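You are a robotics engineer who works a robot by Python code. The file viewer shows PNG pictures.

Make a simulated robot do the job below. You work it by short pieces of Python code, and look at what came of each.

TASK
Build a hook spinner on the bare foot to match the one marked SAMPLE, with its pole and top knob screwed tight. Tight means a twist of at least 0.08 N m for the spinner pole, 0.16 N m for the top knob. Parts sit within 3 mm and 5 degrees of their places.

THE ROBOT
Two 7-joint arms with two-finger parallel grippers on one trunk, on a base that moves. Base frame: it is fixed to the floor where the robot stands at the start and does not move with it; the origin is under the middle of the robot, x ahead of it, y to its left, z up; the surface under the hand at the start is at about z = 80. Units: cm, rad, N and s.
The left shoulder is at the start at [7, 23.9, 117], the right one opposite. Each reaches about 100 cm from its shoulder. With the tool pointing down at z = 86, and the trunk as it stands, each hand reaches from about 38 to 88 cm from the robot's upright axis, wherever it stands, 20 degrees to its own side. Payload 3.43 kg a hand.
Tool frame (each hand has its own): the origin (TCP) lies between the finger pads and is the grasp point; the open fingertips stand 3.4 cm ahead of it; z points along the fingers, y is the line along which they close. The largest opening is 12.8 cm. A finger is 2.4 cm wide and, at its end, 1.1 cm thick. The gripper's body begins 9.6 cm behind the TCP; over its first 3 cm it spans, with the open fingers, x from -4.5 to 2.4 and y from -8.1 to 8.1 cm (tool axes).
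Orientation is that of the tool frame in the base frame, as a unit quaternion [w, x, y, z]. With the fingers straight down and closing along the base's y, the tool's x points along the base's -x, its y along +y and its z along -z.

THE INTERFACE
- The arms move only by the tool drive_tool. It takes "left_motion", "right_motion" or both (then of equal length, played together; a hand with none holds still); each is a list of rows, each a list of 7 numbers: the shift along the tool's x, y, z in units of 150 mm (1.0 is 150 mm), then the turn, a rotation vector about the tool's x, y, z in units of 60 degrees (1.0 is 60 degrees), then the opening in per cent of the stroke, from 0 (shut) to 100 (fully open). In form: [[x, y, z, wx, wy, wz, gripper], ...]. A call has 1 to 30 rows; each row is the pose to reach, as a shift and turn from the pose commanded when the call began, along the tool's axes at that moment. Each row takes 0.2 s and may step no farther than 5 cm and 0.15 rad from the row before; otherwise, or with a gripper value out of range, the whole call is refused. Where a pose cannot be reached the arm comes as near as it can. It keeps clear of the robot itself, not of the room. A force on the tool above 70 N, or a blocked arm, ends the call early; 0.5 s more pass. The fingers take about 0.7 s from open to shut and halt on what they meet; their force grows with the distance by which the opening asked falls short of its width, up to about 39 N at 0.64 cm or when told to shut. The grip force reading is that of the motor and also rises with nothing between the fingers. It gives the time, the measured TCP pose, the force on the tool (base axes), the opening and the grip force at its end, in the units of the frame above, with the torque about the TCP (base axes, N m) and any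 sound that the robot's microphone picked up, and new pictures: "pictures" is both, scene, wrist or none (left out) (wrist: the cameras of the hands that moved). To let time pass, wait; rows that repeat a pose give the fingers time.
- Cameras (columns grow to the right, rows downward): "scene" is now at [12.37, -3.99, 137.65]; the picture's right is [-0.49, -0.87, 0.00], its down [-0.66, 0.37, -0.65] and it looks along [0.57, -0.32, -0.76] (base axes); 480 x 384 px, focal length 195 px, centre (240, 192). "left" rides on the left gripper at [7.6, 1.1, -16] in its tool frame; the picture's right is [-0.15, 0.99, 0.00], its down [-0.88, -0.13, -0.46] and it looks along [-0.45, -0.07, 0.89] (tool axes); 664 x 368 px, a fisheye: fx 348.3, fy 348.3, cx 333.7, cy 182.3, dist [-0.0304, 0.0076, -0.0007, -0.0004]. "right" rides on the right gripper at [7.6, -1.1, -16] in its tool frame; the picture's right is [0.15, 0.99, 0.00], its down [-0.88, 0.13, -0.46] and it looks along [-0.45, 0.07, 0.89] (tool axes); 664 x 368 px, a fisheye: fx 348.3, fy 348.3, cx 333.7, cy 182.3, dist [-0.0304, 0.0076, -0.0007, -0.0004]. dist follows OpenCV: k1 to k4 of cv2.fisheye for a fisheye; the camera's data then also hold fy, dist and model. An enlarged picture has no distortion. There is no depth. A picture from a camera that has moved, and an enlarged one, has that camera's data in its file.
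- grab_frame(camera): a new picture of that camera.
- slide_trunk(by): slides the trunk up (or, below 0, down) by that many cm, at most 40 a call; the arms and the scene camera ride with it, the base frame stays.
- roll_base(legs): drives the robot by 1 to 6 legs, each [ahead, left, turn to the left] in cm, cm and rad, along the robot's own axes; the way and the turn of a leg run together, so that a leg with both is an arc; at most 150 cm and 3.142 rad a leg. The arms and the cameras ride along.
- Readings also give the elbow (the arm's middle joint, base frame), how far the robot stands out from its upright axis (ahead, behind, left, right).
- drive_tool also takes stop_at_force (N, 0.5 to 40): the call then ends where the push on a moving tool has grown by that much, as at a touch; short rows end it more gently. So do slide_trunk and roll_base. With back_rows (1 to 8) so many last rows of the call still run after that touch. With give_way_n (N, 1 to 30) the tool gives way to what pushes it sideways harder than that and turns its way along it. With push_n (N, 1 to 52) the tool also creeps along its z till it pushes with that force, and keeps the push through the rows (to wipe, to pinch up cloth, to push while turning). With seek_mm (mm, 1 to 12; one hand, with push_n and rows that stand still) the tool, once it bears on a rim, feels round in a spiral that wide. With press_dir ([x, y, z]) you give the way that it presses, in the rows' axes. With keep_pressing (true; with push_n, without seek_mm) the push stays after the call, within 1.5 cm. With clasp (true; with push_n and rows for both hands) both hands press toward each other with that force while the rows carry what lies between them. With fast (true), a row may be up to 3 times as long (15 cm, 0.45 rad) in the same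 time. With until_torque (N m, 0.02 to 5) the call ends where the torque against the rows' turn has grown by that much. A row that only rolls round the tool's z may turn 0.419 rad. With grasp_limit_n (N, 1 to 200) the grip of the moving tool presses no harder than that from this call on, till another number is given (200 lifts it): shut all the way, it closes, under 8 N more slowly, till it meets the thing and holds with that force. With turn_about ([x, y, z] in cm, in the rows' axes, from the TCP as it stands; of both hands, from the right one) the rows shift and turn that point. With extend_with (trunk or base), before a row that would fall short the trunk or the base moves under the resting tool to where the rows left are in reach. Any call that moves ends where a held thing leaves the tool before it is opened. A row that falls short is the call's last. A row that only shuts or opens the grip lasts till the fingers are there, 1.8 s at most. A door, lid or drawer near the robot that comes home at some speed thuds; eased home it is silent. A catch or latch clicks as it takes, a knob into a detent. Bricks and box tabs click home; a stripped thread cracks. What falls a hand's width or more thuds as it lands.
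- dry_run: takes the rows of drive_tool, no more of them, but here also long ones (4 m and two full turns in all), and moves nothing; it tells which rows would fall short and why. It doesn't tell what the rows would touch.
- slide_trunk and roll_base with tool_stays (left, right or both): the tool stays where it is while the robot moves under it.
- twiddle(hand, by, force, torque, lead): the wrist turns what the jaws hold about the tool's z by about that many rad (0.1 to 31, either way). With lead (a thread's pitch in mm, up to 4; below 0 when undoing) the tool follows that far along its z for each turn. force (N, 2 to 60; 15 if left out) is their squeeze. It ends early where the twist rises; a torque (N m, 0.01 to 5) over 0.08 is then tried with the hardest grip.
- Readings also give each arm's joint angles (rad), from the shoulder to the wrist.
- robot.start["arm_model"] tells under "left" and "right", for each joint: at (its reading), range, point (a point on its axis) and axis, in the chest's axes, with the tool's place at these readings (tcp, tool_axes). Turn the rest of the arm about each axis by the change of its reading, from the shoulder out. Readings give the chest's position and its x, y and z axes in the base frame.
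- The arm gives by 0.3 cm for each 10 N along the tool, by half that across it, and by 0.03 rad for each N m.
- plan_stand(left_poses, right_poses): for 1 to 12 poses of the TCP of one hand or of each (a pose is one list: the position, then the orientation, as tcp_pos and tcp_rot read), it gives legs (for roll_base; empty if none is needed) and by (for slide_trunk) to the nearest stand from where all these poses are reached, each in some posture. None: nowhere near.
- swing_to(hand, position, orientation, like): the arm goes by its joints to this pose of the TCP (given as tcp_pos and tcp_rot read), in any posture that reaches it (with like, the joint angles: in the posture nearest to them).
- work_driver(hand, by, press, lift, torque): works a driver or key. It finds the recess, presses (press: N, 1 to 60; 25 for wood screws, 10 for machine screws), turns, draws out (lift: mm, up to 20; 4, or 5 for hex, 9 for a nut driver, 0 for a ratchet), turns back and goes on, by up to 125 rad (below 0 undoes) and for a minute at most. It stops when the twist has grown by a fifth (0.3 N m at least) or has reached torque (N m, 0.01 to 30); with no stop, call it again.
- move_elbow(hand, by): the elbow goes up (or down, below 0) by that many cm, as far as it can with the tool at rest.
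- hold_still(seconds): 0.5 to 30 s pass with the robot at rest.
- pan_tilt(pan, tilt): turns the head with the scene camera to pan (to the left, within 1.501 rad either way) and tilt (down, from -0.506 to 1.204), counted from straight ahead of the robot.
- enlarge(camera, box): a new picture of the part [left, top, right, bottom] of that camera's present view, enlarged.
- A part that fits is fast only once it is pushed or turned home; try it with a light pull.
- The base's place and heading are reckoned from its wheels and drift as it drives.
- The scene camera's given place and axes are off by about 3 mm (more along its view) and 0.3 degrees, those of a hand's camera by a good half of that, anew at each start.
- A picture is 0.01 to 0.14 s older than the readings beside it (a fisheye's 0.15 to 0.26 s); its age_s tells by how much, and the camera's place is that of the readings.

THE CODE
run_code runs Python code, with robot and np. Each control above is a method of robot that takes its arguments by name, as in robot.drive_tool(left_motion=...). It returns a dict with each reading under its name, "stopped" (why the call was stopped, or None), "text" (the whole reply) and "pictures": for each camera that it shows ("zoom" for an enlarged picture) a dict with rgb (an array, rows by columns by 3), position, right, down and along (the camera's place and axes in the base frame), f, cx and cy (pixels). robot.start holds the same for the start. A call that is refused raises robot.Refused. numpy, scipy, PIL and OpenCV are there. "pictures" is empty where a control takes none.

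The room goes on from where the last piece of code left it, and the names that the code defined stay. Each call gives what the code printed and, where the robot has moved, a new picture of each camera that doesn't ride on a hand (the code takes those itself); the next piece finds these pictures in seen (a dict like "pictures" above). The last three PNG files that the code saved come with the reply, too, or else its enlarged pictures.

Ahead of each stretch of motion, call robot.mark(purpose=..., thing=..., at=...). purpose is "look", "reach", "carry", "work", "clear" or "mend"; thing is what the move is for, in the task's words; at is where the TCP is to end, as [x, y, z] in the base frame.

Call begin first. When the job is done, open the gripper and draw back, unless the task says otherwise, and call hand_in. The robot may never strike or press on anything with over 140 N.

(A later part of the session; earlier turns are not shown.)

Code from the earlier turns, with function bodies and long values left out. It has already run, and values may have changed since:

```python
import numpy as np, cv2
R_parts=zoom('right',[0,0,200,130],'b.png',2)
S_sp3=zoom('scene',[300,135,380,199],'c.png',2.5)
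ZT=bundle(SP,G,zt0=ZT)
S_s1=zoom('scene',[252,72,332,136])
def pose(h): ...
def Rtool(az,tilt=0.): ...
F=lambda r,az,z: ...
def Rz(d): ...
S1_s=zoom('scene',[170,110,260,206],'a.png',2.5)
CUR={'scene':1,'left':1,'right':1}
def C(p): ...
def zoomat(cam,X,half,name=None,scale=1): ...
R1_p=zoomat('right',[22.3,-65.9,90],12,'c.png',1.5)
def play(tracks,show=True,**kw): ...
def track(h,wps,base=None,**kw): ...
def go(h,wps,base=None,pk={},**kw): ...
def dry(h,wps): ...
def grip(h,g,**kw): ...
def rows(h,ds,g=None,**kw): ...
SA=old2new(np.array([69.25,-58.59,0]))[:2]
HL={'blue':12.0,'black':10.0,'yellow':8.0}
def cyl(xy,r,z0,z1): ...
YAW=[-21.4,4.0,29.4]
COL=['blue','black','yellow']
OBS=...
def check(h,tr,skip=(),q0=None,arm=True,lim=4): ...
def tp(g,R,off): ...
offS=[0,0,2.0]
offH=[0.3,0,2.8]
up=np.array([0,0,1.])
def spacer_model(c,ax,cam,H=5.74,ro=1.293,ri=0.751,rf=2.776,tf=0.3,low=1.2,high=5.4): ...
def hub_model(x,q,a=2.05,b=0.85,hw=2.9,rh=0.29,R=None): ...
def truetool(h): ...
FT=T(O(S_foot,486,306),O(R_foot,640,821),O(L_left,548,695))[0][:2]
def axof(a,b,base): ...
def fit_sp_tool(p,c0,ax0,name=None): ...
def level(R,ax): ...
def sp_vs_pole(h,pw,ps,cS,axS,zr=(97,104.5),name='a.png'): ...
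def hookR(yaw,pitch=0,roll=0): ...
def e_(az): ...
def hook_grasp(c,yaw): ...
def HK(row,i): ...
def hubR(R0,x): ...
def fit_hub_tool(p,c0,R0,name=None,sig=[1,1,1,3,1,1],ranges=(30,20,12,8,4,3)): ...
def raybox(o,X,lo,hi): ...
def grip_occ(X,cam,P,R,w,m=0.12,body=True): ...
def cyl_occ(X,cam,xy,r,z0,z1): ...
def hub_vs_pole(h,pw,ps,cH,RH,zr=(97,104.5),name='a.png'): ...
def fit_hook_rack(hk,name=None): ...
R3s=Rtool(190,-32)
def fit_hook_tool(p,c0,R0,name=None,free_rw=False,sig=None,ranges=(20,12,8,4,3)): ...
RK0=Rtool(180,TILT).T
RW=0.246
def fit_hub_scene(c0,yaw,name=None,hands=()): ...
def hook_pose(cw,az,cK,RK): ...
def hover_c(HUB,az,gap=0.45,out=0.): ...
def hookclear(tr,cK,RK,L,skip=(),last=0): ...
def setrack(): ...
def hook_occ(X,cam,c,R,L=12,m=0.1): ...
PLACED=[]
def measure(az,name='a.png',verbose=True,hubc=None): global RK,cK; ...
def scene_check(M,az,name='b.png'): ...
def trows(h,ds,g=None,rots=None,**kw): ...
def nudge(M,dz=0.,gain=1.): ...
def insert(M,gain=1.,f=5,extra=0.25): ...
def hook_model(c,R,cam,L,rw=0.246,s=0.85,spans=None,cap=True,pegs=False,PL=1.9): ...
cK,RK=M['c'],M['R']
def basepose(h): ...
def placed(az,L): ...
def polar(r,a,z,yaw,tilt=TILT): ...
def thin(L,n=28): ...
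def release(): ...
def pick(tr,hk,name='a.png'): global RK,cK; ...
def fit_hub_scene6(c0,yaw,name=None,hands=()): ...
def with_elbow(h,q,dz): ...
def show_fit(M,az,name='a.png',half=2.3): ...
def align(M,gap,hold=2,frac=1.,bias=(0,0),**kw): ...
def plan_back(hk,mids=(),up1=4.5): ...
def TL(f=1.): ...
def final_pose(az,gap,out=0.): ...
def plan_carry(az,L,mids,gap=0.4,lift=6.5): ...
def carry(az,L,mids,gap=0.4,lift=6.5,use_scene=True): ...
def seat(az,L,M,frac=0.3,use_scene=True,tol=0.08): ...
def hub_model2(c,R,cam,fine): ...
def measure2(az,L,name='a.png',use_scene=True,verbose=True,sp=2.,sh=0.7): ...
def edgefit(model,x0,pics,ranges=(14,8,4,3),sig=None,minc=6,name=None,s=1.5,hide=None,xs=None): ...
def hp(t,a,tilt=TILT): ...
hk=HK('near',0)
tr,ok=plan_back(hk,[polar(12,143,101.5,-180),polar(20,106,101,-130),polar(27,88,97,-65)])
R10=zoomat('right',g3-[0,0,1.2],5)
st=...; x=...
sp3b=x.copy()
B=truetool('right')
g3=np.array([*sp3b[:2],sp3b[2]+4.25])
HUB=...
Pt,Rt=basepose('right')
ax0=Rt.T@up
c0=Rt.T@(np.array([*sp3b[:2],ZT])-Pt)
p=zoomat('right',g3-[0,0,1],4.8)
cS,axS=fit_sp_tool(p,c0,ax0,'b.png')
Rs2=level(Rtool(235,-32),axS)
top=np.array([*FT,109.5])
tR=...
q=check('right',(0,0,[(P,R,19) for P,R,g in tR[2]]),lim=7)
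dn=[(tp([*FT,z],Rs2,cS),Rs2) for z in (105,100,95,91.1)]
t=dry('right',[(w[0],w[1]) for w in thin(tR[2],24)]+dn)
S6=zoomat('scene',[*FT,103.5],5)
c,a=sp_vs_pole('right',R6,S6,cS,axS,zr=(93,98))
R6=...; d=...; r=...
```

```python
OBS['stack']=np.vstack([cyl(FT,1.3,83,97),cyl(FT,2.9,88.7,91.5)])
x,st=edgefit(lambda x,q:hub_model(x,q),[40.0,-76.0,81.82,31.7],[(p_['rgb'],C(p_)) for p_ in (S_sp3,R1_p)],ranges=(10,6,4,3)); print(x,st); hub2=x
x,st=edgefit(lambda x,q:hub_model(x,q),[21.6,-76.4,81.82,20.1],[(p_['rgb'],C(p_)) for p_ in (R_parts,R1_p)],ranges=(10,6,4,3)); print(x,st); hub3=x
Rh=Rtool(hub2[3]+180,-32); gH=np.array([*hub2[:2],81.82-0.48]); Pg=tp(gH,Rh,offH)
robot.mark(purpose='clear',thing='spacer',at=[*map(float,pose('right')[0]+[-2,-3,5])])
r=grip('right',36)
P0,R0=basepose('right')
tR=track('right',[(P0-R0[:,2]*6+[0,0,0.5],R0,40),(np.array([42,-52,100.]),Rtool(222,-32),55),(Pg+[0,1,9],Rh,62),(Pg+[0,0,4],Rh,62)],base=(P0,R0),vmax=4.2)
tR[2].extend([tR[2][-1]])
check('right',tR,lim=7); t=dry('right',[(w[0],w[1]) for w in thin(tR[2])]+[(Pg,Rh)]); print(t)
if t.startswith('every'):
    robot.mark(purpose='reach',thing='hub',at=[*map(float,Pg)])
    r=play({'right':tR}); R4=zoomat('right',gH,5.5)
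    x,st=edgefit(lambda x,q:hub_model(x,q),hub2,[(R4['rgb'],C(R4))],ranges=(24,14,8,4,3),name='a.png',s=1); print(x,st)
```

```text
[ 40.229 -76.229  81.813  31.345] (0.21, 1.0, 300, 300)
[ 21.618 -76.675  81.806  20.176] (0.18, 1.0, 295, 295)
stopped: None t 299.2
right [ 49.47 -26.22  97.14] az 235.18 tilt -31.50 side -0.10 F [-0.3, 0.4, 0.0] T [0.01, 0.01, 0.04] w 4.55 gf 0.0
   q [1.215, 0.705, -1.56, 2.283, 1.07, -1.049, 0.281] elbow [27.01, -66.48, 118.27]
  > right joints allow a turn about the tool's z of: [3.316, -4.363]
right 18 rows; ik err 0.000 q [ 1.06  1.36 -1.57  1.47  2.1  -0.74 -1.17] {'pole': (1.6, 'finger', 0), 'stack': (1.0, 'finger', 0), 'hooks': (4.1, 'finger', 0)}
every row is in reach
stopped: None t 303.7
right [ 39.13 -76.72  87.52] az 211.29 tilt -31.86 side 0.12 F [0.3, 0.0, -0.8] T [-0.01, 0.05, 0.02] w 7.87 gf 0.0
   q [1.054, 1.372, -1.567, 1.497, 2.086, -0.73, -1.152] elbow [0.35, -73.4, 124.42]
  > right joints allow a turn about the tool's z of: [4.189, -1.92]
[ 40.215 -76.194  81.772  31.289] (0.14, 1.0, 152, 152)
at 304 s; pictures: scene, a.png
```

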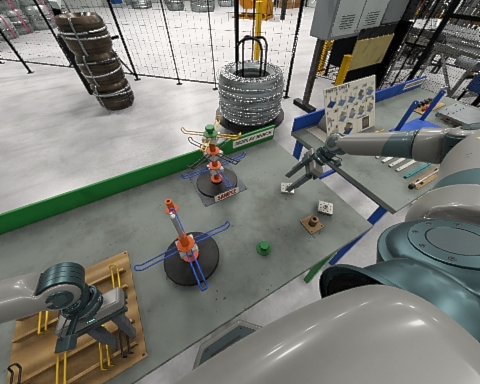

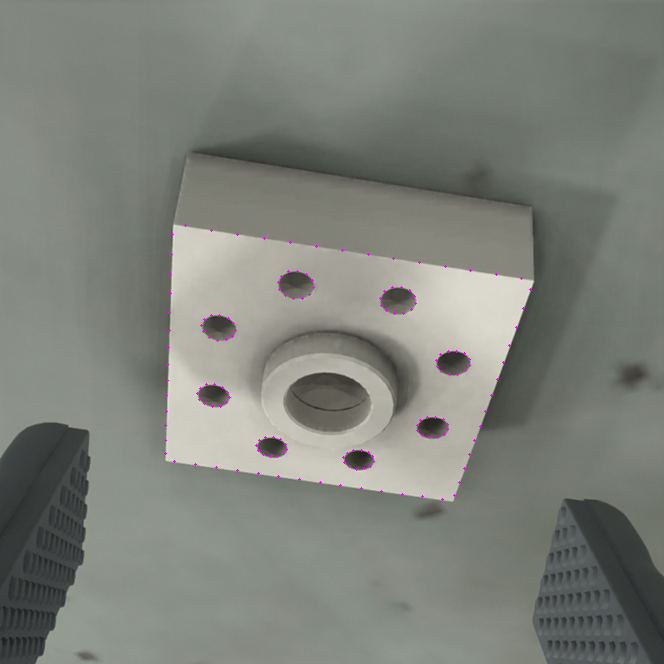

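```python
B=truetool('right'); gH=np.array([*x[:2],x[2]-0.45]); Pg=tp(gH,Rh,offH); hub2=x
r=go('right',[(Pg,Rh,58)],base=B,pk=dict(vmax=1.3))
r=grip('right',0,grasp_limit_n=25)
Pt,Rt=basepose('right'); R7=zoomat('right',gH,5.5); c0=Rt.T@(hub2[:3]-Pt); c0[1]=0
cH,RH,st=fit_hub_tool(R7,c0,Rt.T@Rz(hub2[3]),'b.png')
CUR['scene']=max(CUR.values())+1; SS=zoomat('scene',[*SA,97],17)
def tier_model(x,q,L):
    out=[]
    for k in range(4):
        a=x[3]+90*k; out+=hook_model(x[:3]+2.05*e_(a),hookR(a,x[4]),q['position'],L,RW,spans=[(2.2,L-0.5,14)],cap=False)
    return out
SAMP=[]
for t_ in range(3):
    x,st=edgefit(lambda x,q:tier_model(x,q,HL[COL[t_]]),[*SA,90.85+8.2*t_,YAW[t_],0],[(p_['rgb'],C(p_)) for p_ in (SS,S1_s,S_s1)],ranges=(6,4,3,2),sig=[.2,.2,.3,3,3],name='a.png' if t_==1 else None,s=1.2); print(COL[t_],x,st); SAMP.append(x)
```

```text
stopped: None t 305.2
right [ 39.22 -76.83  84.15] az 211.45 tilt -32.02 side 0.16 F [0.8, -0.2, 0.7] T [0.02, -0.02, 0.02] w 7.42 gf 0.1
   q [0.986, 1.326, -1.56, 1.433, 2.133, -0.689, -1.223] elbow [1.63, -73.21, 122.63]
  > right joints allow a turn about the tool's z of: [4.538, -1.745]
stopped: None t 306.4
right [ 39.21 -76.83  84.17] az 211.39 tilt -31.96 side 0.06 F [0.1, 0.2, 1.1] T [-0.03, 0.01, -0.01] w 5.8 gf 23.2
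   q [0.984, 1.328, -1.557, 1.435, 2.135, -0.688, -1.225] elbow [1.47, -73.32, 122.43]
  > right joints allow a turn about the tool's z of: [4.538, -1.745]
hub in tool [ 0.288  0.01   2.684  0.03  -0.125  0.032] (0.15, 0.99, 151, 152)
blue [ 69.41  -58.541  90.875 -21.261  -0.064] (0.29, 0.72, 496, 627)
black [ 69.401 -58.521  99.084   3.793   0.031] (0.29, 0.59, 454, 672)
yellow [ 69.412 -58.565 107.253  28.78   -0.134] (0.24, 0.67, 546, 672)
at 306 s; pictures: scene, b.png, a.png
```

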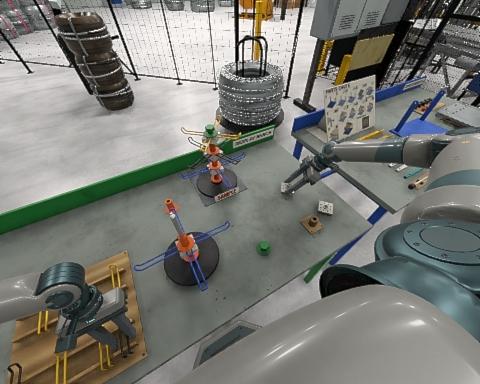

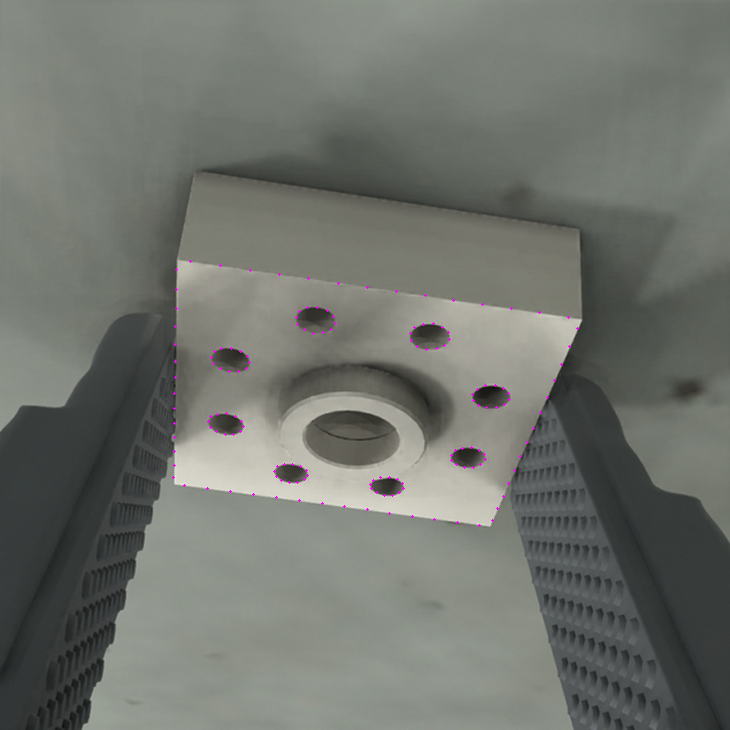

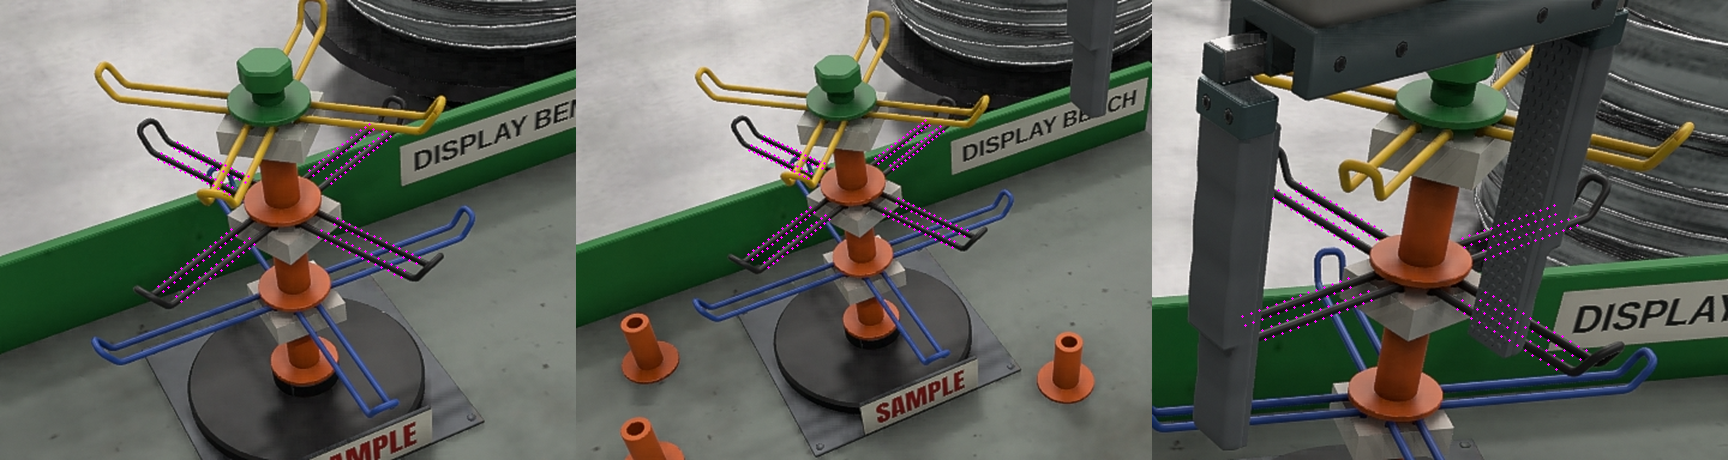

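```python
YAW=[-21.3,3.8,28.8]
Rh2=Rz(YAW[1]+90)@RH.T; top=np.array([*FT,109.0+0.55+1.8])
Rm=Rtool(238,-32)
tR=track('right',[(Pt+[0,1,7],Rt,0),(tp([43,-50,106],Rm,cH),Rm,0),(tp(top+[-1,-7,2.4],Rh2,cH),Rtool(268,-32),0),(tp(top+[0,0,2.2],Rh2,cH),Rh2,0),(tp(top,Rh2,cH),Rh2,0)],base=(Pt,Rt),rnd=5,vmax=4.2)
tR[2].extend([tR[2][-1]]*2)
q=check('right',(0,0,[(P,R,45) for P,R,g in tR[2]]),lim=8)
dn=[(tp([*FT,z],Rh2,cH),Rh2) for z in (105,101,98.7)]; check('right',(0,0,[(P,R,62) for P,R in dn]),q0=q,lim=8)
print([np.round(P+R@cH,1) for P,R,g in tR[2][-10:-2]])
t=dry('right',[(w[0],w[1]) for w in thin(tR[2],25)]+dn); print(t)
```

```text
right 20 rows; ik err 0.000 q [ 1.52  0.65 -1.4   2.05  1.93 -1.26 -0.64] {'pole': (2.5, 'finger', 17)}
right 3 rows; ik err 0.000 q [ 1.33  0.65 -1.51  2.02  1.72 -1.14 -0.72] {'pole': (3.2, 'body', 2), 'stack': (2.8, 'finger', 2), 'hooks': (6.8, 'finger', 2)}
[array([ 44.5, -45.7, 107.9]), array([ 45.8, -42.1, 109.5]), array([ 47.1, -38.4, 111.1]), array([ 48.4, -34.4, 112.7]), array([ 49.4, -30.6, 113.6]), array([ 49.9, -26.5, 113.4]), array([ 50.1, -25.3, 112.4]), array([ 50.1, -25.3, 111.4])]
every row is in reach
at 306 s; pictures: scene
```

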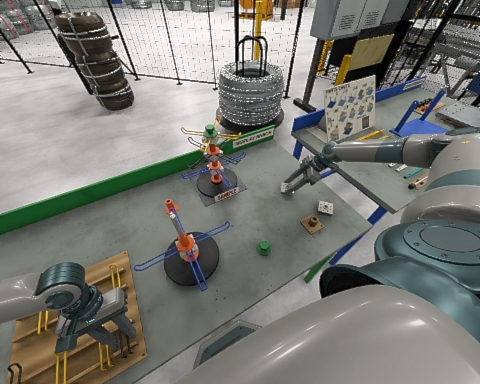

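```python
robot.mark(purpose='carry',thing='hub',at=[*map(float,dn[-1][0])])
r=play({'right':tR}); CUR['scene']=max(CUR.values())+1
R8=zoomat('right',[*FT,109.5],6); S8=zoomat('scene',[*FT,110],5)
c,R_=hub_vs_pole('right',R8,S8,cH,RH,zr=(99,104.5))
if np.linalg.norm(c[:2]-FT)<0.5:
    d=np.r_[FT-c[:2],0]
    r=rows('right',[d*0.7+[0,0,-0.15]]+[d+[0,0,-z] for z in [0.45,0.85,1.25,1.55,1.8,2.05,2.3,2.6,3.0,3.5,4.0,4.5,5.0]],stop_at_force=4)
    R8=zoomat('right',[*FT,105],6); S8=zoomat('scene',[*FT,105],5)
    c,R_=hub_vs_pole('right',R8,S8,cH,RH,zr=(98,101),name='b.png')
```

```text
stopped: None t 311.5
right [ 50.12 -26.26 113.52] az 273.77 tilt -31.87 side -0.07 F [0.7, 0.6, -1.5] T [0.03, 0.0, 0.01] w 5.8 gf 23.5
   q [1.52, 0.649, -1.401, 2.073, 1.909, -1.248, -0.614] elbow [31.02, -65.99, 128.8]
  > right joints allow a turn about the tool's z of: [4.363, -2.443]
fit [ 50.133 -25.18  111.098] slip [ 0.005 -0.01   0.005  0.026  0.033 -0.03 ] cam [ 0.097 -0.085 -0.067] [0.02  0.032 0.006] lean deg [-0.07   0.153] yaw 93.71415154518604 (0.16, 0.94, 253, 261) OFFSET [0.054 0.107]
stopped: stopped in row 9 (right hand): the force on the tool changed by as much as was asked; the commanded pose now lies on the row's line, as far along as the tool got t 313.7
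right [ 50.07 -26.43 111.74] az 273.77 tilt -31.87 side -0.07 F [0.8, -0.5, -0.1] T [-0.03, -0.06, -0.04] w 5.8 gf 23.8
   q [1.484, 0.656, -1.414, 2.079, 1.871, -1.236, -0.625] elbow [30.73, -65.75, 127.79]
  > right joints allow a turn about the tool's z of: [4.363, -2.443]
  > stopped in row 9 (right hand): the force on the tool changed by as much as was asked; the commanded pose now lies on the row's line, as far along as the tool got
fit [ 49.997 -25.335 109.322] slip [ 0.002  0.011 -0.014  0.012 -0.037 -0.012] cam [-0.098  0.076 -0.005] [0.001 0.027 0.   ] lean deg [-0.22   0.202] yaw 93.71713183572484 (0.15, 0.94, 265, 266) OFFSET [-0.083 -0.047]
at 314 s; pictures: scene, a.png, b.png
```

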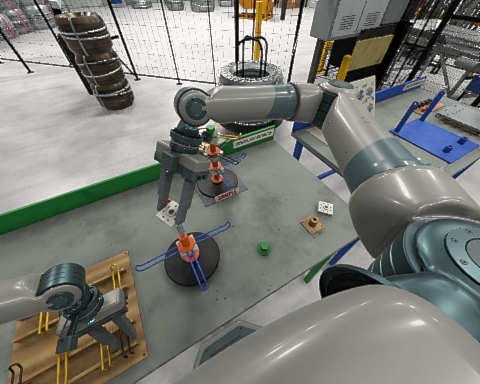

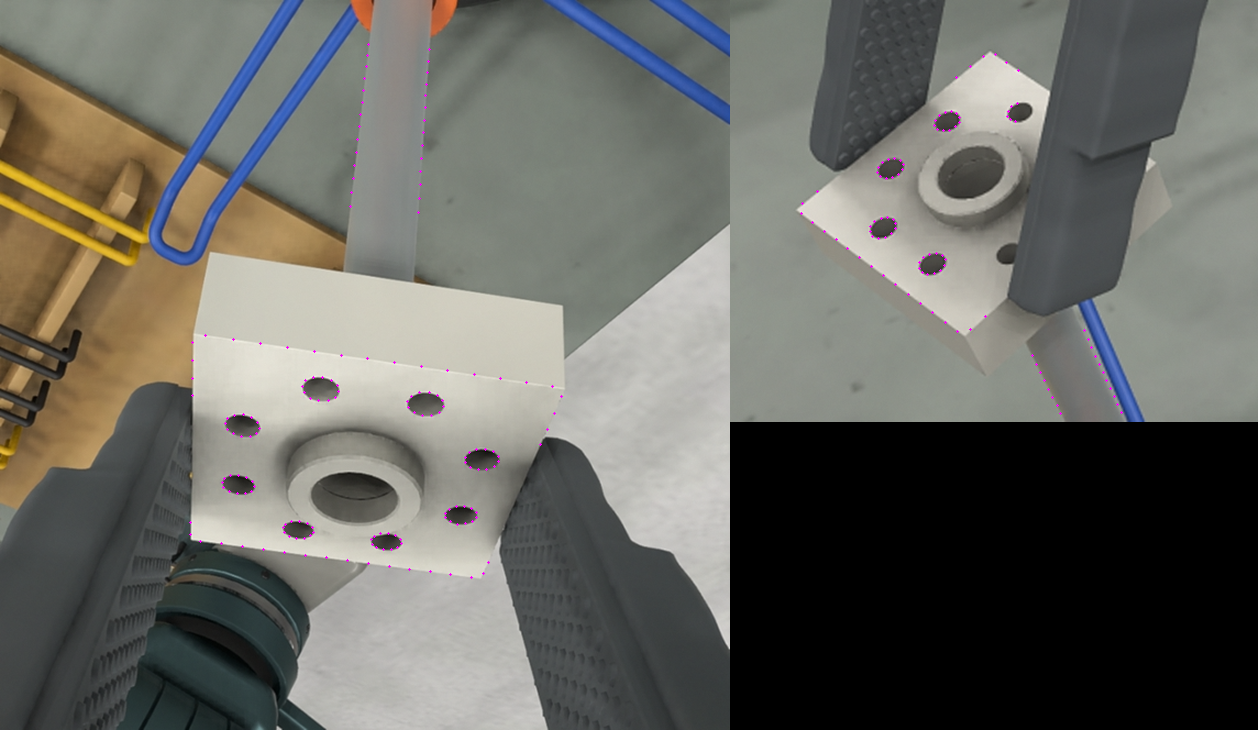

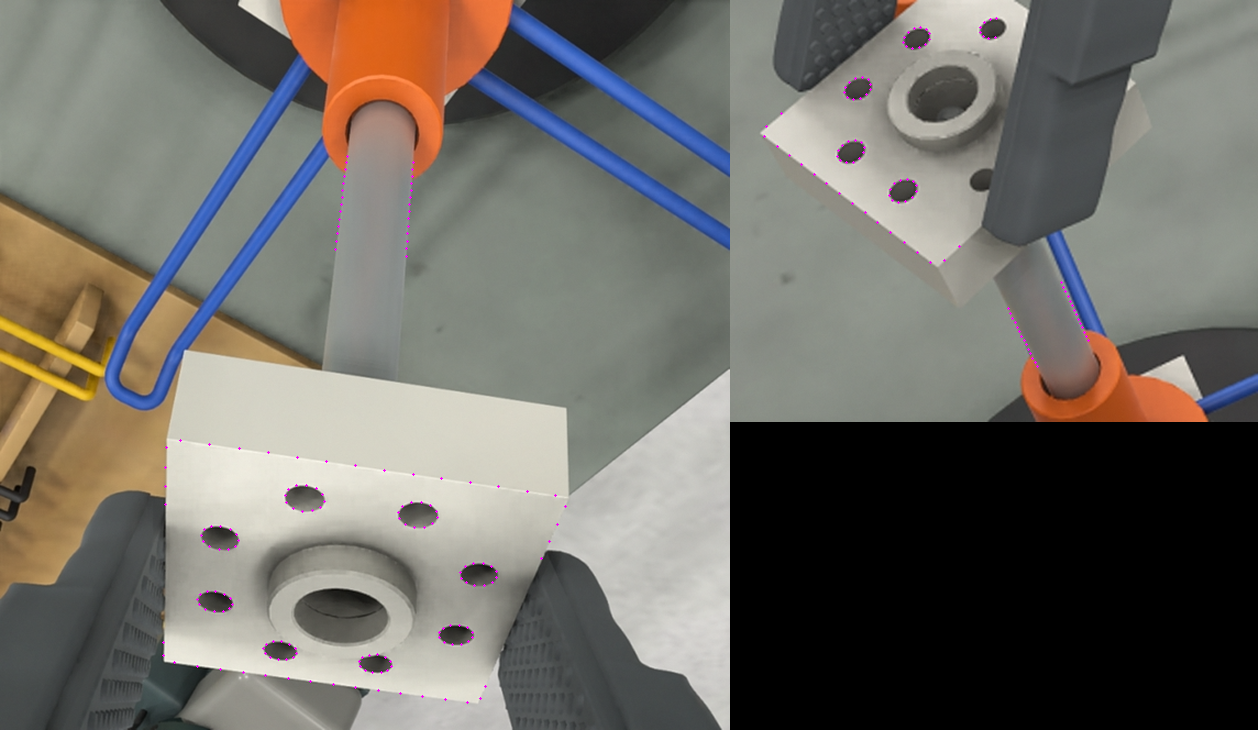

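```python
robot.mark(purpose='mend',thing='hub',at=[*map(float,pose('right')[0]-[0,0,3])])
d=np.r_[FT-c[:2],0]
r=rows('right',[d*0.8+[0,0,0.06],d+[0,0,0.03]]+[d+[0,0,-z] for z in [0.1,0.25,0.45,0.7,1.0,1.4,1.9,2.4,2.9]],stop_at_force=4)
R8=zoomat('right',[*FT,106],6); S8=zoomat('scene',[*FT,106],5)
c,R_=hub_vs_pole('right',R8,S8,cH,RH,zr=(98,101),name='b.png')
if not r['stopped']:
    robot.mark(purpose='carry',thing='hub',at=[*map(float,dn[-1][0])])
    D=c[2]-98.77; d=np.r_[np.clip(FT-c[:2],-.06,.06),0]
    r=rows('right',[d+[0,0,-z] for z in list(np.linspace(1,D-0.7,7))+[D-0.4,D-0.2,D,D+0.2,D+0.35]],stop_at_force=4.5)
    R8=zoomat('right',[*FT,98],6); S8=zoomat('scene',[*FT,98],5)
    c,R_=hub_vs_pole('right',R8,S8,cH,RH,zr=(100.5,104),name='b.png')
```

```text
stopped: None t 316.4
right [ 50.1  -26.44 108.85] az 273.78 tilt -31.71 side -0.06 F [0.8, 1.0, -1.5] T [0.03, 0.05, 0.02] w 5.8 gf 23.4
   q [1.435, 0.656, -1.435, 2.075, 1.82, -1.213, -0.642] elbow [30.49, -66.02, 125.91]
  > right joints allow a turn about the tool's z of: [4.538, -2.269]
fit [ 50.024 -25.337 106.448] slip [-0.002 -0.003  0.006  0.07  -0.037  0.041] cam [-0.187 -0.022  0.066] [-0.009  0.003 -0.006] lean deg [-0.134  0.122] yaw 93.71146262409053 (0.14, 0.93, 242, 254) OFFSET [-0.056 -0.049]
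stopped: stopped in row 12 (right hand): the force on the tool changed by as much as was asked; the commanded pose now lies on the row's line, as far along as the tool got t 320.9
right [ 50.09 -26.18 101.12] az 273.78 tilt -31.71 side -0.06 F [0.4, 0.7, -0.9] T [-0.01, -0.02, 0.01] w 5.8 gf 23.6
   q [1.323, 0.653, -1.506, 2.047, 1.696, -1.138, -0.695] elbow [30.14, -65.36, 121.72]
  > right joints allow a turn about the tool's z of: [4.538, -2.269]
  > stopped in row 12 (right hand): the force on the tool changed by as much as was asked; the commanded pose now lies on the row's line, as far along as the tool got
fit [ 50.079 -25.249  98.743] slip [ 0.004  0.002 -0.004  0.001 -0.01   0.001] cam [-0.092  0.027  0.062] [-0.01  -0.007 -0.006] lean deg [-0.167  0.112] yaw 93.72980796872211 (0.14, 0.89, 255, 280) OFFSET [-0.001  0.039]
at 321 s; pictures: scene, b.png
```

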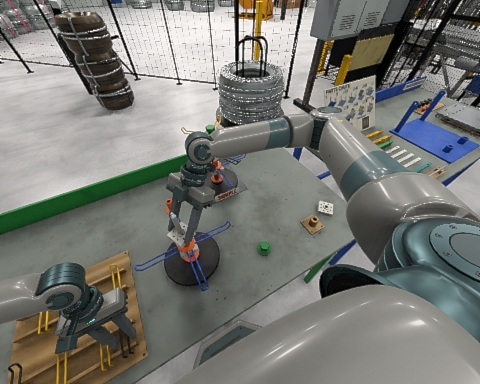

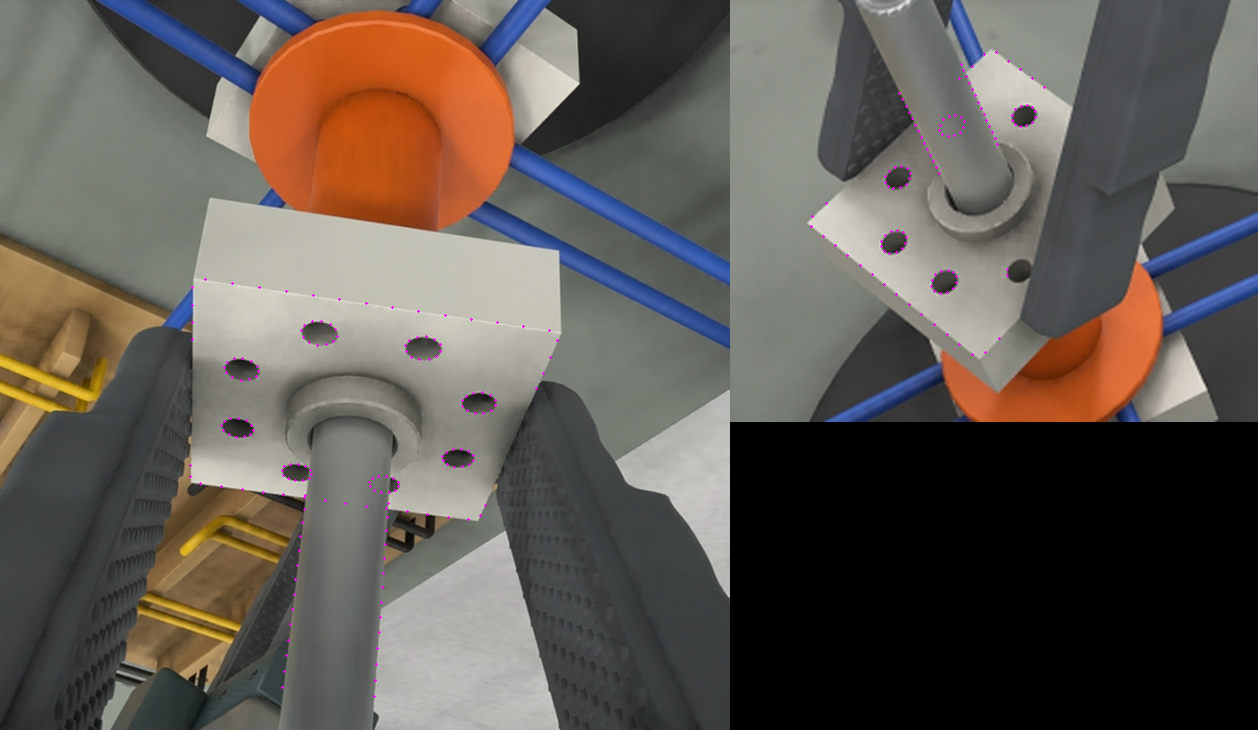

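```python
OBS['stack']=np.vstack([cyl(FT,1.3,83,97),cyl(FT,2.9,88.7,91.5),cyl(FT,2.9,97,98.8)])
robot.mark(purpose='clear',thing='hub',at=[*map(float,pose('right')[0]+[0,-3.5,5.5])])
r=grip('right',62)
P0,R0=basepose('right')
Rh3=Rtool(hub3[3]+180,0); offH3=[0,0,2.5]; gH3=np.array([*hub3[:2],81.81-0.58]); Pg3=tp(gH3,Rh3,offH3)
tR=track('right',[(P0-R0[:,2]*7,R0,62),(np.array([39,-50,104.]),Rtool(240,-22),62),(Pg3+[1,2,11],Rtool(hub3[3]+183,-2),62),(Pg3+[0,0,5],Rh3,62)],base=(P0,R0),vmax=4.2)
check('right',tR,lim=7); t=dry('right',[(w[0],w[1]) for w in thin(tR[2])]+[(Pg3,Rh3)]); print(t)
def grip_hook(hk,name='a.png'):
    global cK,RK
    r=grip('left',0); hk['gone']=True; setrack()
    p=zoomat('left',hk['c']+2.5*e_(hk['yaw']),4.5)
    Pt,Rt=basepose('left'); c0=Rt.T@(hk['c']-Pt); c0[1]=0
    cK,RK,st=fit_hook_tool(p,c0,RK0,name,sig=[.5,.3,.1,2,.4,.2,.003]); return st[1]>0.6 and 2.0<r['left_grip_width']<2.25
if t.startswith('every'):
    robot.mark(purpose='reach',thing='hub',at=[*map(float,Pg3)])
    r=play({'right':tR})
    robot.mark(purpose='reach',thing='black hook',at=[*map(float,pose('left')[0])])
    print(grip_hook(hk))
    PLACED.clear(); CUR['scene']=max(CUR.values())+1
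    HUB,HUBR=fit_hub_scene6(np.array([*FT,98.75]),3.7,'b.png')
```

```text
stopped: None t 321.4
right [ 50.06 -26.17 101.14] az 273.78 tilt -31.71 side -0.06 F [-0.5, 0.4, 1.4] T [0.03, -0.04, 0.0] w 7.99 gf 0.1
   q [1.325, 0.653, -1.506, 2.047, 1.698, -1.14, -0.695] elbow [30.14, -65.36, 121.72]
  > right joints allow a turn about the tool's z of: [4.538, -2.269]
right 19 rows; ik err 0.000 q [ 1.18  1.58 -1.7   1.85  1.42 -1.07 -0.41] {'pole': (3.3, 'finger', 1), 'holder': (4.2, 'finger', 17), 'stack': (1.2, 'finger', 0)}
every row is in reach
stopped: None t 326.4
right [ 21.8  -76.74  88.55] az 200.28 tilt -0.04 side 0.23 F [0.1, -0.1, -0.3] T [0.0, -0.02, 0.01] w 7.99 gf 0.0
   q [1.087, 1.592, -1.604, 1.868, 1.415, -1.077, -0.408] elbow [-7.58, -71.55, 128.9]
  > right joints allow a turn about the tool's z of: [3.316, -2.443]
stopped: None t 327.0
left [46.62  2.19 85.72] az 158.65 tilt 17.91 side 0.02 F [0.0, -0.1, -0.2] T [-0.02, 0.04, -0.02] w 2.07 gf 38.6
   q [1.381, 0.796, -2.072, 2.258, 1.363, -1.201, 1.477] elbow [62.54, 28.84, 122.37]
  > left joints allow a turn about the tool's z of: [4.538, -1.571]
hook in tool [ 3.777 -0.032  3.942  0.408 -0.005 -0.032  0.237] (0.29, 0.97, 116, 116)
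True
hub [ 50.09  -25.277  98.747] yaw 3.85 lean toward az -78 by 0.29 (0.1, 1.0, 135, 135)
at 327 s; pictures: scene, a.png, b.png
```

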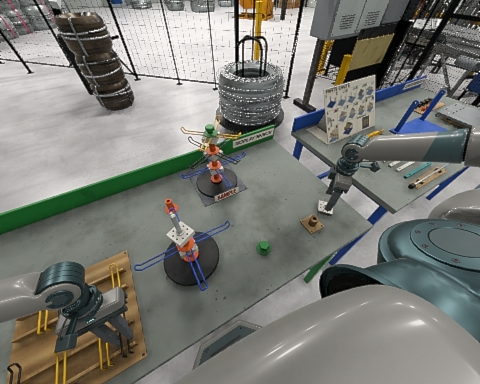

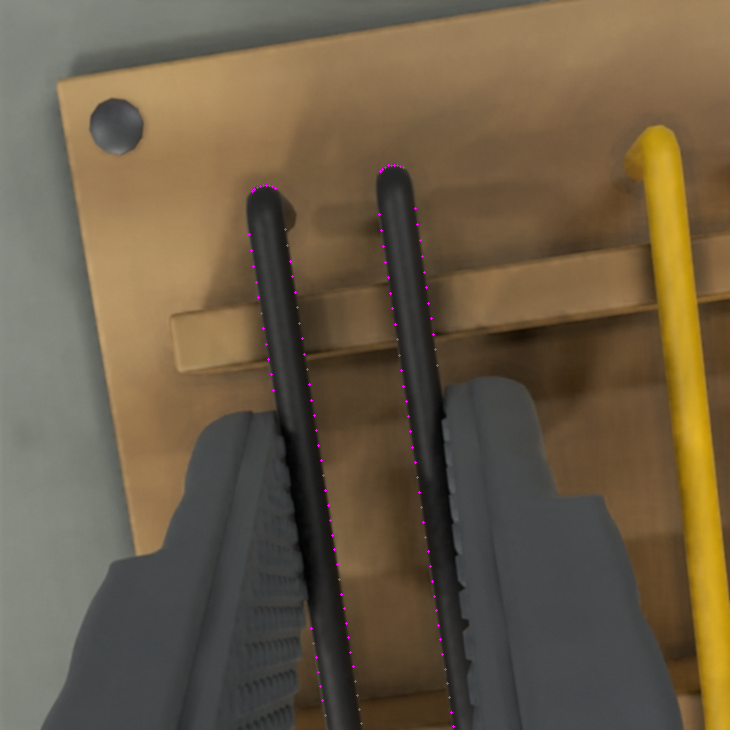

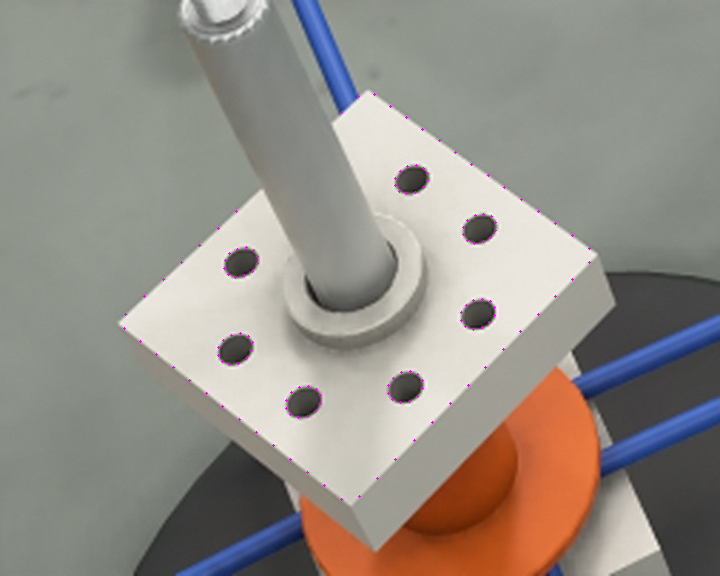

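```python
RW=0.238; zt=HUB[2]; az=HUB[3]
M=carry(az,10,[(F(22,76,zt+2),-16),(F(11,36,zt+5.5),-2)],lift=7.5)
if M: M,ok=seat(az,9.8,M); print(ok)
```

```text
left 18 rows; ik err 0.000 q [ 1.65  0.32 -1.85  1.68  1.94 -1.27  1.68] {'pole': (4.1, 'finger', 13), 'stack': (2.2, 'finger', 17), 'rack': (2.0, 'finger', 0)}
hook clear {'pole': (3.2, 11), 'stack': (3.1, 11), 'rack': (3.0, 0)}
elbow [ 65.641   8.251 132.353] fore 14.1
every row is in reach
stopped: None t 330.9
left [ 56.87 -24.8  103.9 ] az 183.42 tilt 17.95 side 0.42 F [0.1, -0.3, -1.1] T [0.01, 0.01, -0.01] w 2.07 gf 39.2
   q [1.669, 0.332, -1.817, 1.71, 1.951, -1.293, 1.71] elbow [65.75, 8.9, 133.88]
  > left joints allow a turn about the tool's z of: [4.712, -1.745]
OFF [-0.027  0.042  0.476] rel y/p/r [-0.11  0.22  0.4 ] | hub d [0.12 0.04 0.04] [-0.06 -0.22 -0.34] | hook slip [ 0.    0.01 -0.01] [-0.22  0.23  0.1 ] (0.15, 0.96, 544, 560)
stopped: None t 332.1
left [ 56.9  -24.86 103.42] az 183.42 tilt 17.95 side 0.42 F [0.1, 0.0, -0.9] T [0.0, 0.02, 0.01] w 2.07 gf 38.6
   q [1.663, 0.332, -1.819, 1.705, 1.946, -1.292, 1.707] elbow [65.62, 8.77, 133.25]
  > left joints allow a turn about the tool's z of: [4.712, -1.745]
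OFF [0.006 0.068 0.14 ] rel y/p/r [-0.09  0.01  0.49] | hub d [-0.06  0.09  0.01] [-0.04 -0.19 -0.35] | hook slip [0.01 0.01 0.05] [-0.21 -0.02  0.13] (0.16, 0.96, 544, 558)
stopped: stopped in row 13 (left hand): the force on the tool changed by as much as was asked; the commanded pose now lies on the row's line, as far along as the tool got t 335.3
left [ 56.99 -25.04 101.4 ] az 183.42 tilt 17.95 side 0.42 F [-0.8, 0.5, 0.5] T [-0.01, 0.08, -0.01] w 2.07 gf 39.1
   q [1.632, 0.323, -1.829, 1.691, 1.92, -1.278, 1.7] elbow [65.56, 8.29, 132.5]
  > left joints allow a turn about the tool's z of: [4.712, -1.745]
  > stopped in row 13 (left hand): the force on the tool changed by as much as was asked; the commanded pose now lies on the row's line, as far along as the tool got
OFF [ 0.006 -0.042 -1.802] rel y/p/r [ 1.06 -0.43 -0.1 ] | hub d [-0.06 -0.14 -0.06] [-1.4   0.85  0.13] | hook slip [0.   0.01 0.02] [-0.26  0.43  0.01] (0.14, 0.96, 507, 526)
True
at 335 s; pictures: scene, a.png
```

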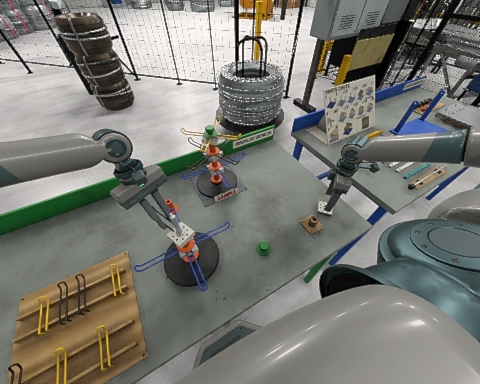

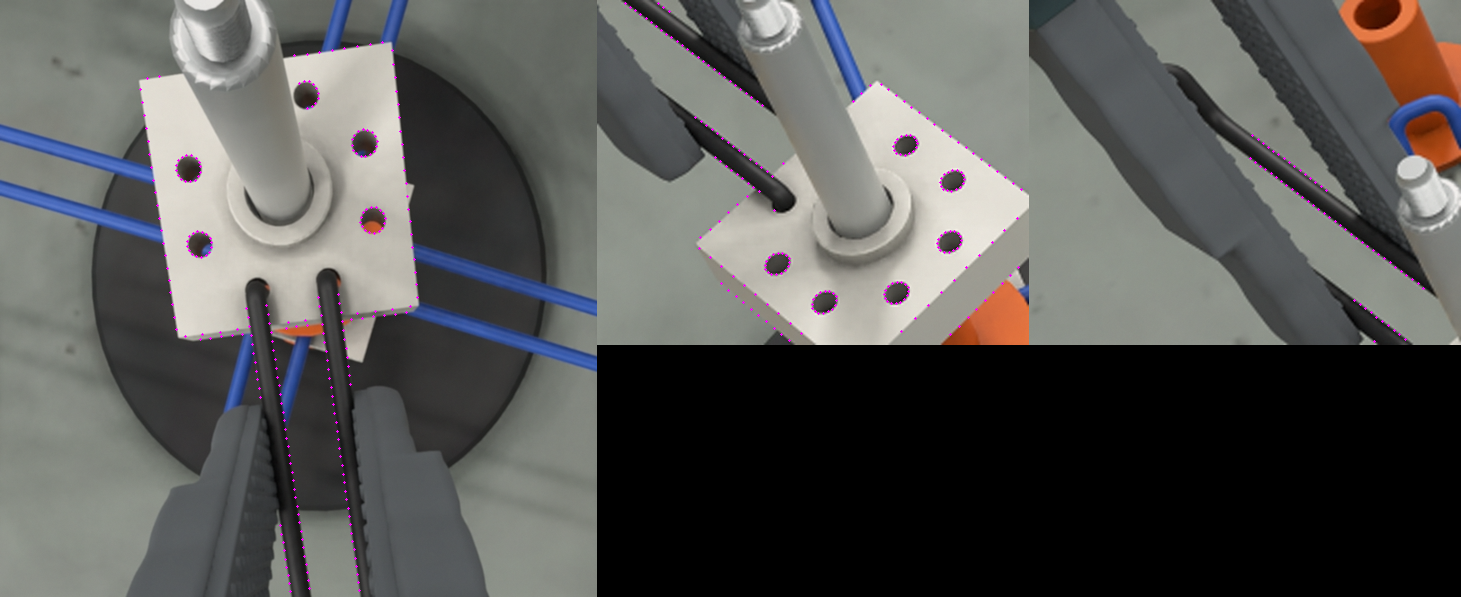

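```python
release(); placed(az,10)
hk=HK('far',2)
tr,ok=plan_back(hk,[polar(17,40,105,-8)])
if ok: ok=pick(tr,hk); print(ok)
CUR['scene']=max(CUR.values())+1; HUB,HUBR=fit_hub_scene6(HUB[:3],HUB[3],'b.png')
az=HUB[3]-180
mids=[(F(28,72,zt-1),-65),(F(16,100,zt+6.5),-118),(F(8,152,zt+6),-162)]
tr,ok=plan_carry(az,10,mids)
```

```text
stopped: None t 335.8
left [ 56.92 -24.93 101.53] az 183.32 tilt 17.95 side 0.29 F [0.3, 0.0, -1.2] T [0.0, 0.03, 0.0] w 3.61 gf 0.1
   q [1.632, 0.325, -1.829, 1.691, 1.922, -1.278, 1.7] elbow [65.82, 8.57, 132.18]
  > left joints allow a turn about the tool's z of: [4.712, -1.745]
left 17 rows; ik err 0.000 q [ 1.42  0.84 -1.98  1.71  1.65 -1.28  0.83] {'stack': (2.7, 'finger', 0), 'rack': (0.7, 'finger', 14), 'hooks': (0.8, 'finger', 0)}
mid-path {'rack': 2.7, 'hooks': 3.1}
every row is in reach
stopped: None t 339.8
left [66.14  5.48 85.49] az 158.76 tilt 17.92 side 0.04 F [-0.1, 0.2, 0.9] T [-0.02, 0.04, -0.03] w 3.61 gf 0.0
   q [1.414, 0.841, -1.97, 1.716, 1.632, -1.274, 0.843] elbow [62.08, 30.65, 124.41]
  > left joints allow a turn about the tool's z of: [3.84, -2.094]
at [-0.001 -0.082 -0.097]
stopped: None t 340.3
left [66.14  5.45 85.51] az 158.76 tilt 17.92 side 0.04 F [0.3, 0.0, 0.2] T [0.02, 0.03, 0.01] w 2.06 gf 39.0
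   q [1.414, 0.84, -1.97, 1.714, 1.634, -1.276, 0.843] elbow [62.25, 30.4, 124.62]
  > left joints allow a turn about the tool's z of: [3.84, -2.094]
hook in tool [ 3.943  0.003  3.7   -0.142  0.1   -0.016  0.236] (0.26, 0.99, 117, 117)
True
hub [ 50.151 -25.328  98.782] yaw 3.07 lean toward az 4 by 3.06 (0.08, 1.0, 121, 121)
left 28 rows; ik err 0.000 q [ 1.65 -0.01 -1.83  2.16  1.34 -1.55 -0.52] {'pole': (4.0, 'finger', 23), 'stack': (2.0, 'finger', 27), 'rack': (1.9, 'finger', 0)}
hook clear {'pole': (2.5, 21), 'stack': (3.2, 21), 'rack': (3.2, 0)}
elbow [ 61.725  -5.065 133.204] fore 12.8
every row is in reach
at 340 s; pictures: scene, a.png, b.png
```

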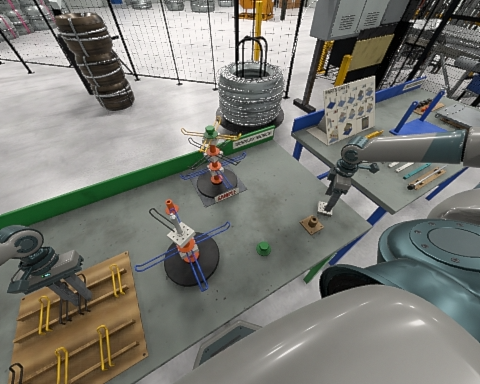

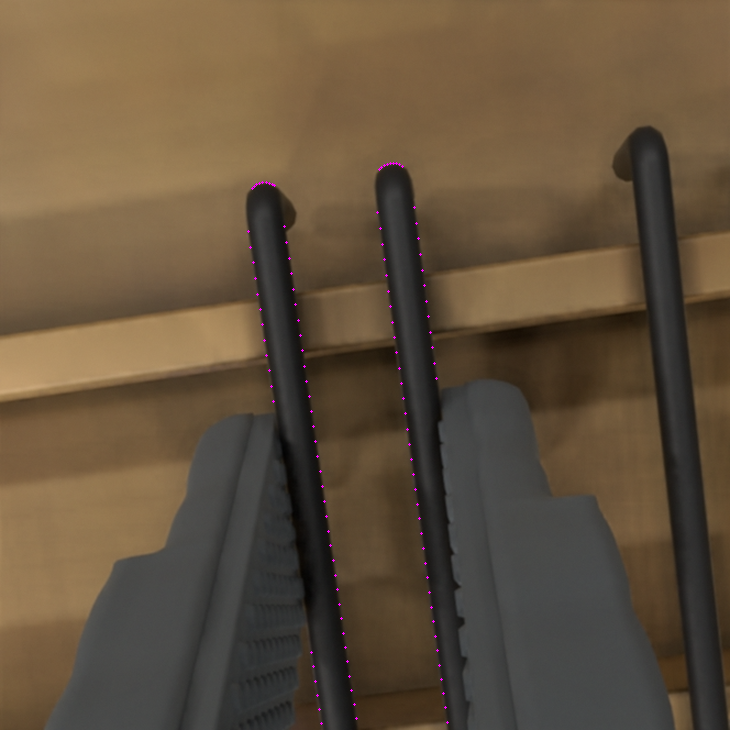

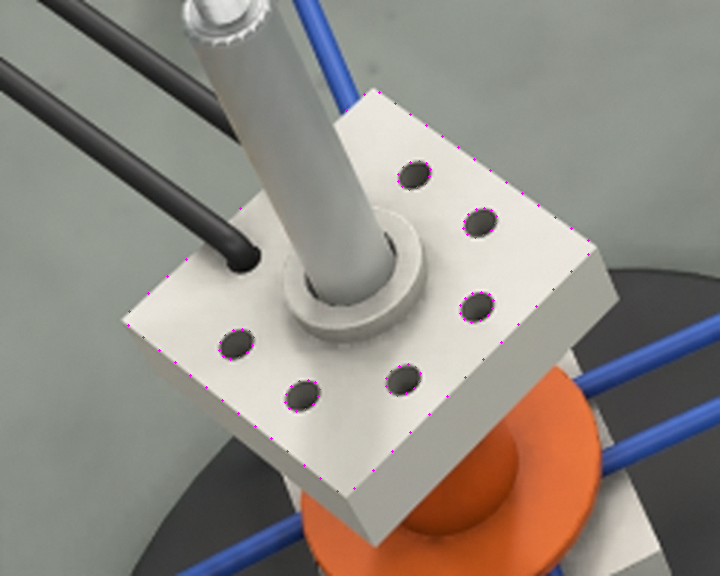

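```python
M=carry(az,10,mids,use_scene=False)
if M: M,ok=seat(az,9.8,M,use_scene=False); print(ok)
```

```text
left 28 rows; ik err 0.000 q [ 1.65 -0.01 -1.83  2.16  1.34 -1.55 -0.52] {'pole': (4.0, 'finger', 23), 'stack': (2.0, 'finger', 27), 'rack': (1.9, 'finger', 0)}
hook clear {'pole': (2.5, 21), 'stack': (3.2, 21), 'rack': (3.2, 0)}
elbow [ 61.725  -5.065 133.204] fore 12.8
every row is in reach
stopped: None t 346.2
left [ 43.33 -25.63 103.9 ] az 3.43 tilt 16.20 side 0.26 F [-1.0, -0.3, 0.5] T [0.02, 0.01, -0.03] w 2.06 gf 39.1
   q [1.698, 0.003, -1.798, 2.197, 1.393, -1.555, -0.506] elbow [61.81, -4.67, 135.64]
  > left joints allow a turn about the tool's z of: [2.443, -3.491]
OFF [-0.024 -0.137  0.532] rel y/p/r [0.27 1.56 0.27] | hub d [-0.06  0.04 -0.16] [-0.02 -0.33 -0.01] | hook slip [ 0.01 -0.    0.01] [ 0.04 -0.05 -0.03] (0.19, 0.94, 239, 251)
stopped: None t 347.1
left [ 43.35 -25.59 103.28] az 2.98 tilt 16.21 side 0.19 F [0.2, -0.1, -0.9] T [0.03, -0.02, -0.01] w 2.06 gf 38.7
   q [1.689, 0.0, -1.808, 2.194, 1.381, -1.552, -0.513] elbow [61.97, -4.97, 134.99]
  > left joints allow a turn about the tool's z of: [2.443, -3.665]
OFF [-0.001  0.01   0.03 ] rel y/p/r [-0.2   1.56  0.18] | hub d [ 0.03 -0.   -0.06] [-0.06 -0.3  -0.01] | hook slip [ 0.01 -0.    0.01] [ 0.03 -0.05 -0.03] (0.19, 0.93, 230, 244)
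stopped: None t 349.9
left [ 43.21 -25.6  101.45] az 2.98 tilt 16.21 side 0.19 F [0.2, 0.3, 0.0] T [0.05, -0.03, 0.02] w 2.06 gf 39.0
   q [1.66, -0.009, -1.841, 2.187, 1.339, -1.543, -0.503] elbow [61.84, -4.88, 133.62]
  > left joints allow a turn about the tool's z of: [2.443, -3.665]
OFF [-0.056 -0.021 -1.789] rel y/p/r [0.45 1.21 0.26] | hub d [ 0.01  0.07 -0.08] [-0.64 -0.04 -0.18] | hook slip [-0.   -0.    0.04] [ 0.04 -0.21 -0.01] (0.18, 0.94, 223, 234)
True
at 350 s; pictures: scene, a.png
```

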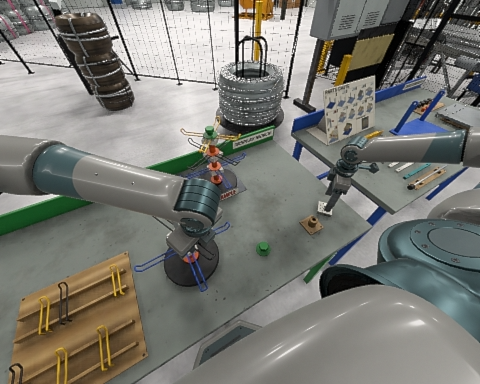

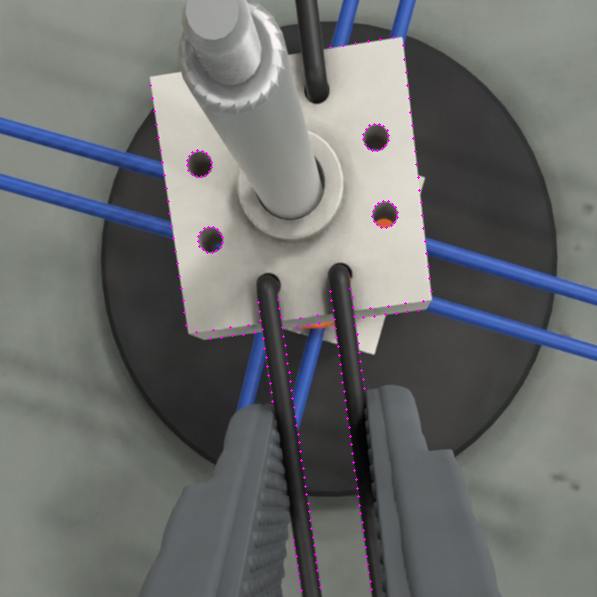

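```python
release(); placed(az,10)
hk=HK('near',5)
tr,ok=plan_back(hk,[polar(12,155,109.5,-160),polar(20,108,107,-118),polar(34,88,100,-62)])
if ok: ok=pick(tr,hk); print(ok)
CUR['scene']=max(CUR.values())+1; HUB,HUBR=fit_hub_scene6(HUB[:3],HUB[3],'b.png')
az=HUB[3]-90
mids=[(F(18,66,zt+6),-21),(F(7.5,8,zt+7),-35),(F(6,-50,zt+6.5),-68)]
tr,ok=plan_carry(az,10,mids)
```

```text
stopped: None t 350.8
left [ 43.22 -25.58 101.47] az 3.00 tilt 16.21 side 0.08 F [1.1, -0.4, 0.1] T [-0.02, 0.0, 0.0] w 3.57 gf 0.0
   q [1.66, -0.009, -1.841, 2.187, 1.34, -1.543, -0.504] elbow [61.84, -4.88, 133.62]
  > left joints allow a turn about the tool's z of: [2.443, -3.665]
left 28 rows; ik err 0.000 q [ 1.45  1.34 -2.13  2.03  1.44 -1.22  0.7 ] {'stack': (2.7, 'finger', 0), 'rack': (0.7, 'finger', 25), 'hooks': (0.8, 'finger', 0)}
mid-path {'rack': 2.7}
every row is in reach
stopped: None t 356.8
left [55.65 25.63 85.27] az 158.78 tilt 18.01 side -0.10 F [0.8, 0.4, 1.0] T [-0.03, -0.01, -0.01] w 3.57 gf 0.0
   q [1.468, 1.344, -2.152, 2.046, 1.436, -1.213, 0.712] elbow [49.38, 47.55, 127.39]
  > left joints allow a turn about the tool's z of: [3.665, -2.269]
at [-0.099 -0.012 -0.321]
stopped: None t 358.0
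left [55.49 25.54 85.27] az 158.77 tilt 18.03 side 0.02 F [1.0, 0.3, -0.1] T [0.03, 0.04, -0.02] w 2.08 gf 39.2
   q [1.47, 1.342, -2.15, 2.047, 1.438, -1.215, 0.714] elbow [49.23, 47.28, 127.35]
  > left joints allow a turn about the tool's z of: [3.665, -2.269]
hook in tool [ 3.776 -0.006  3.385  0.008  0.012 -0.018  0.235] (0.29, 0.97, 114, 114)
True
hub [ 50.08  -25.326  98.754] yaw 2.79 lean toward az -60 by 0.25 (0.12, 1.0, 95, 95)
left 28 rows; ik err 0.000 q [ 1.62 -0.09 -1.83  1.51  1.77 -1.6   0.42] {'pole': (4.0, 'finger', 23), 'stack': (2.0, 'finger', 27), 'hooks': (3.6, 'finger', 27)}
hook clear {'pole': (2.4, 21), 'stack': (2.9, 21), 'hooks': (3.2, 21)}
elbow [ 60.066  -7.925 131.789] fore 11.6
every row is in reach
at 358 s; pictures: scene, a.png, b.png
```

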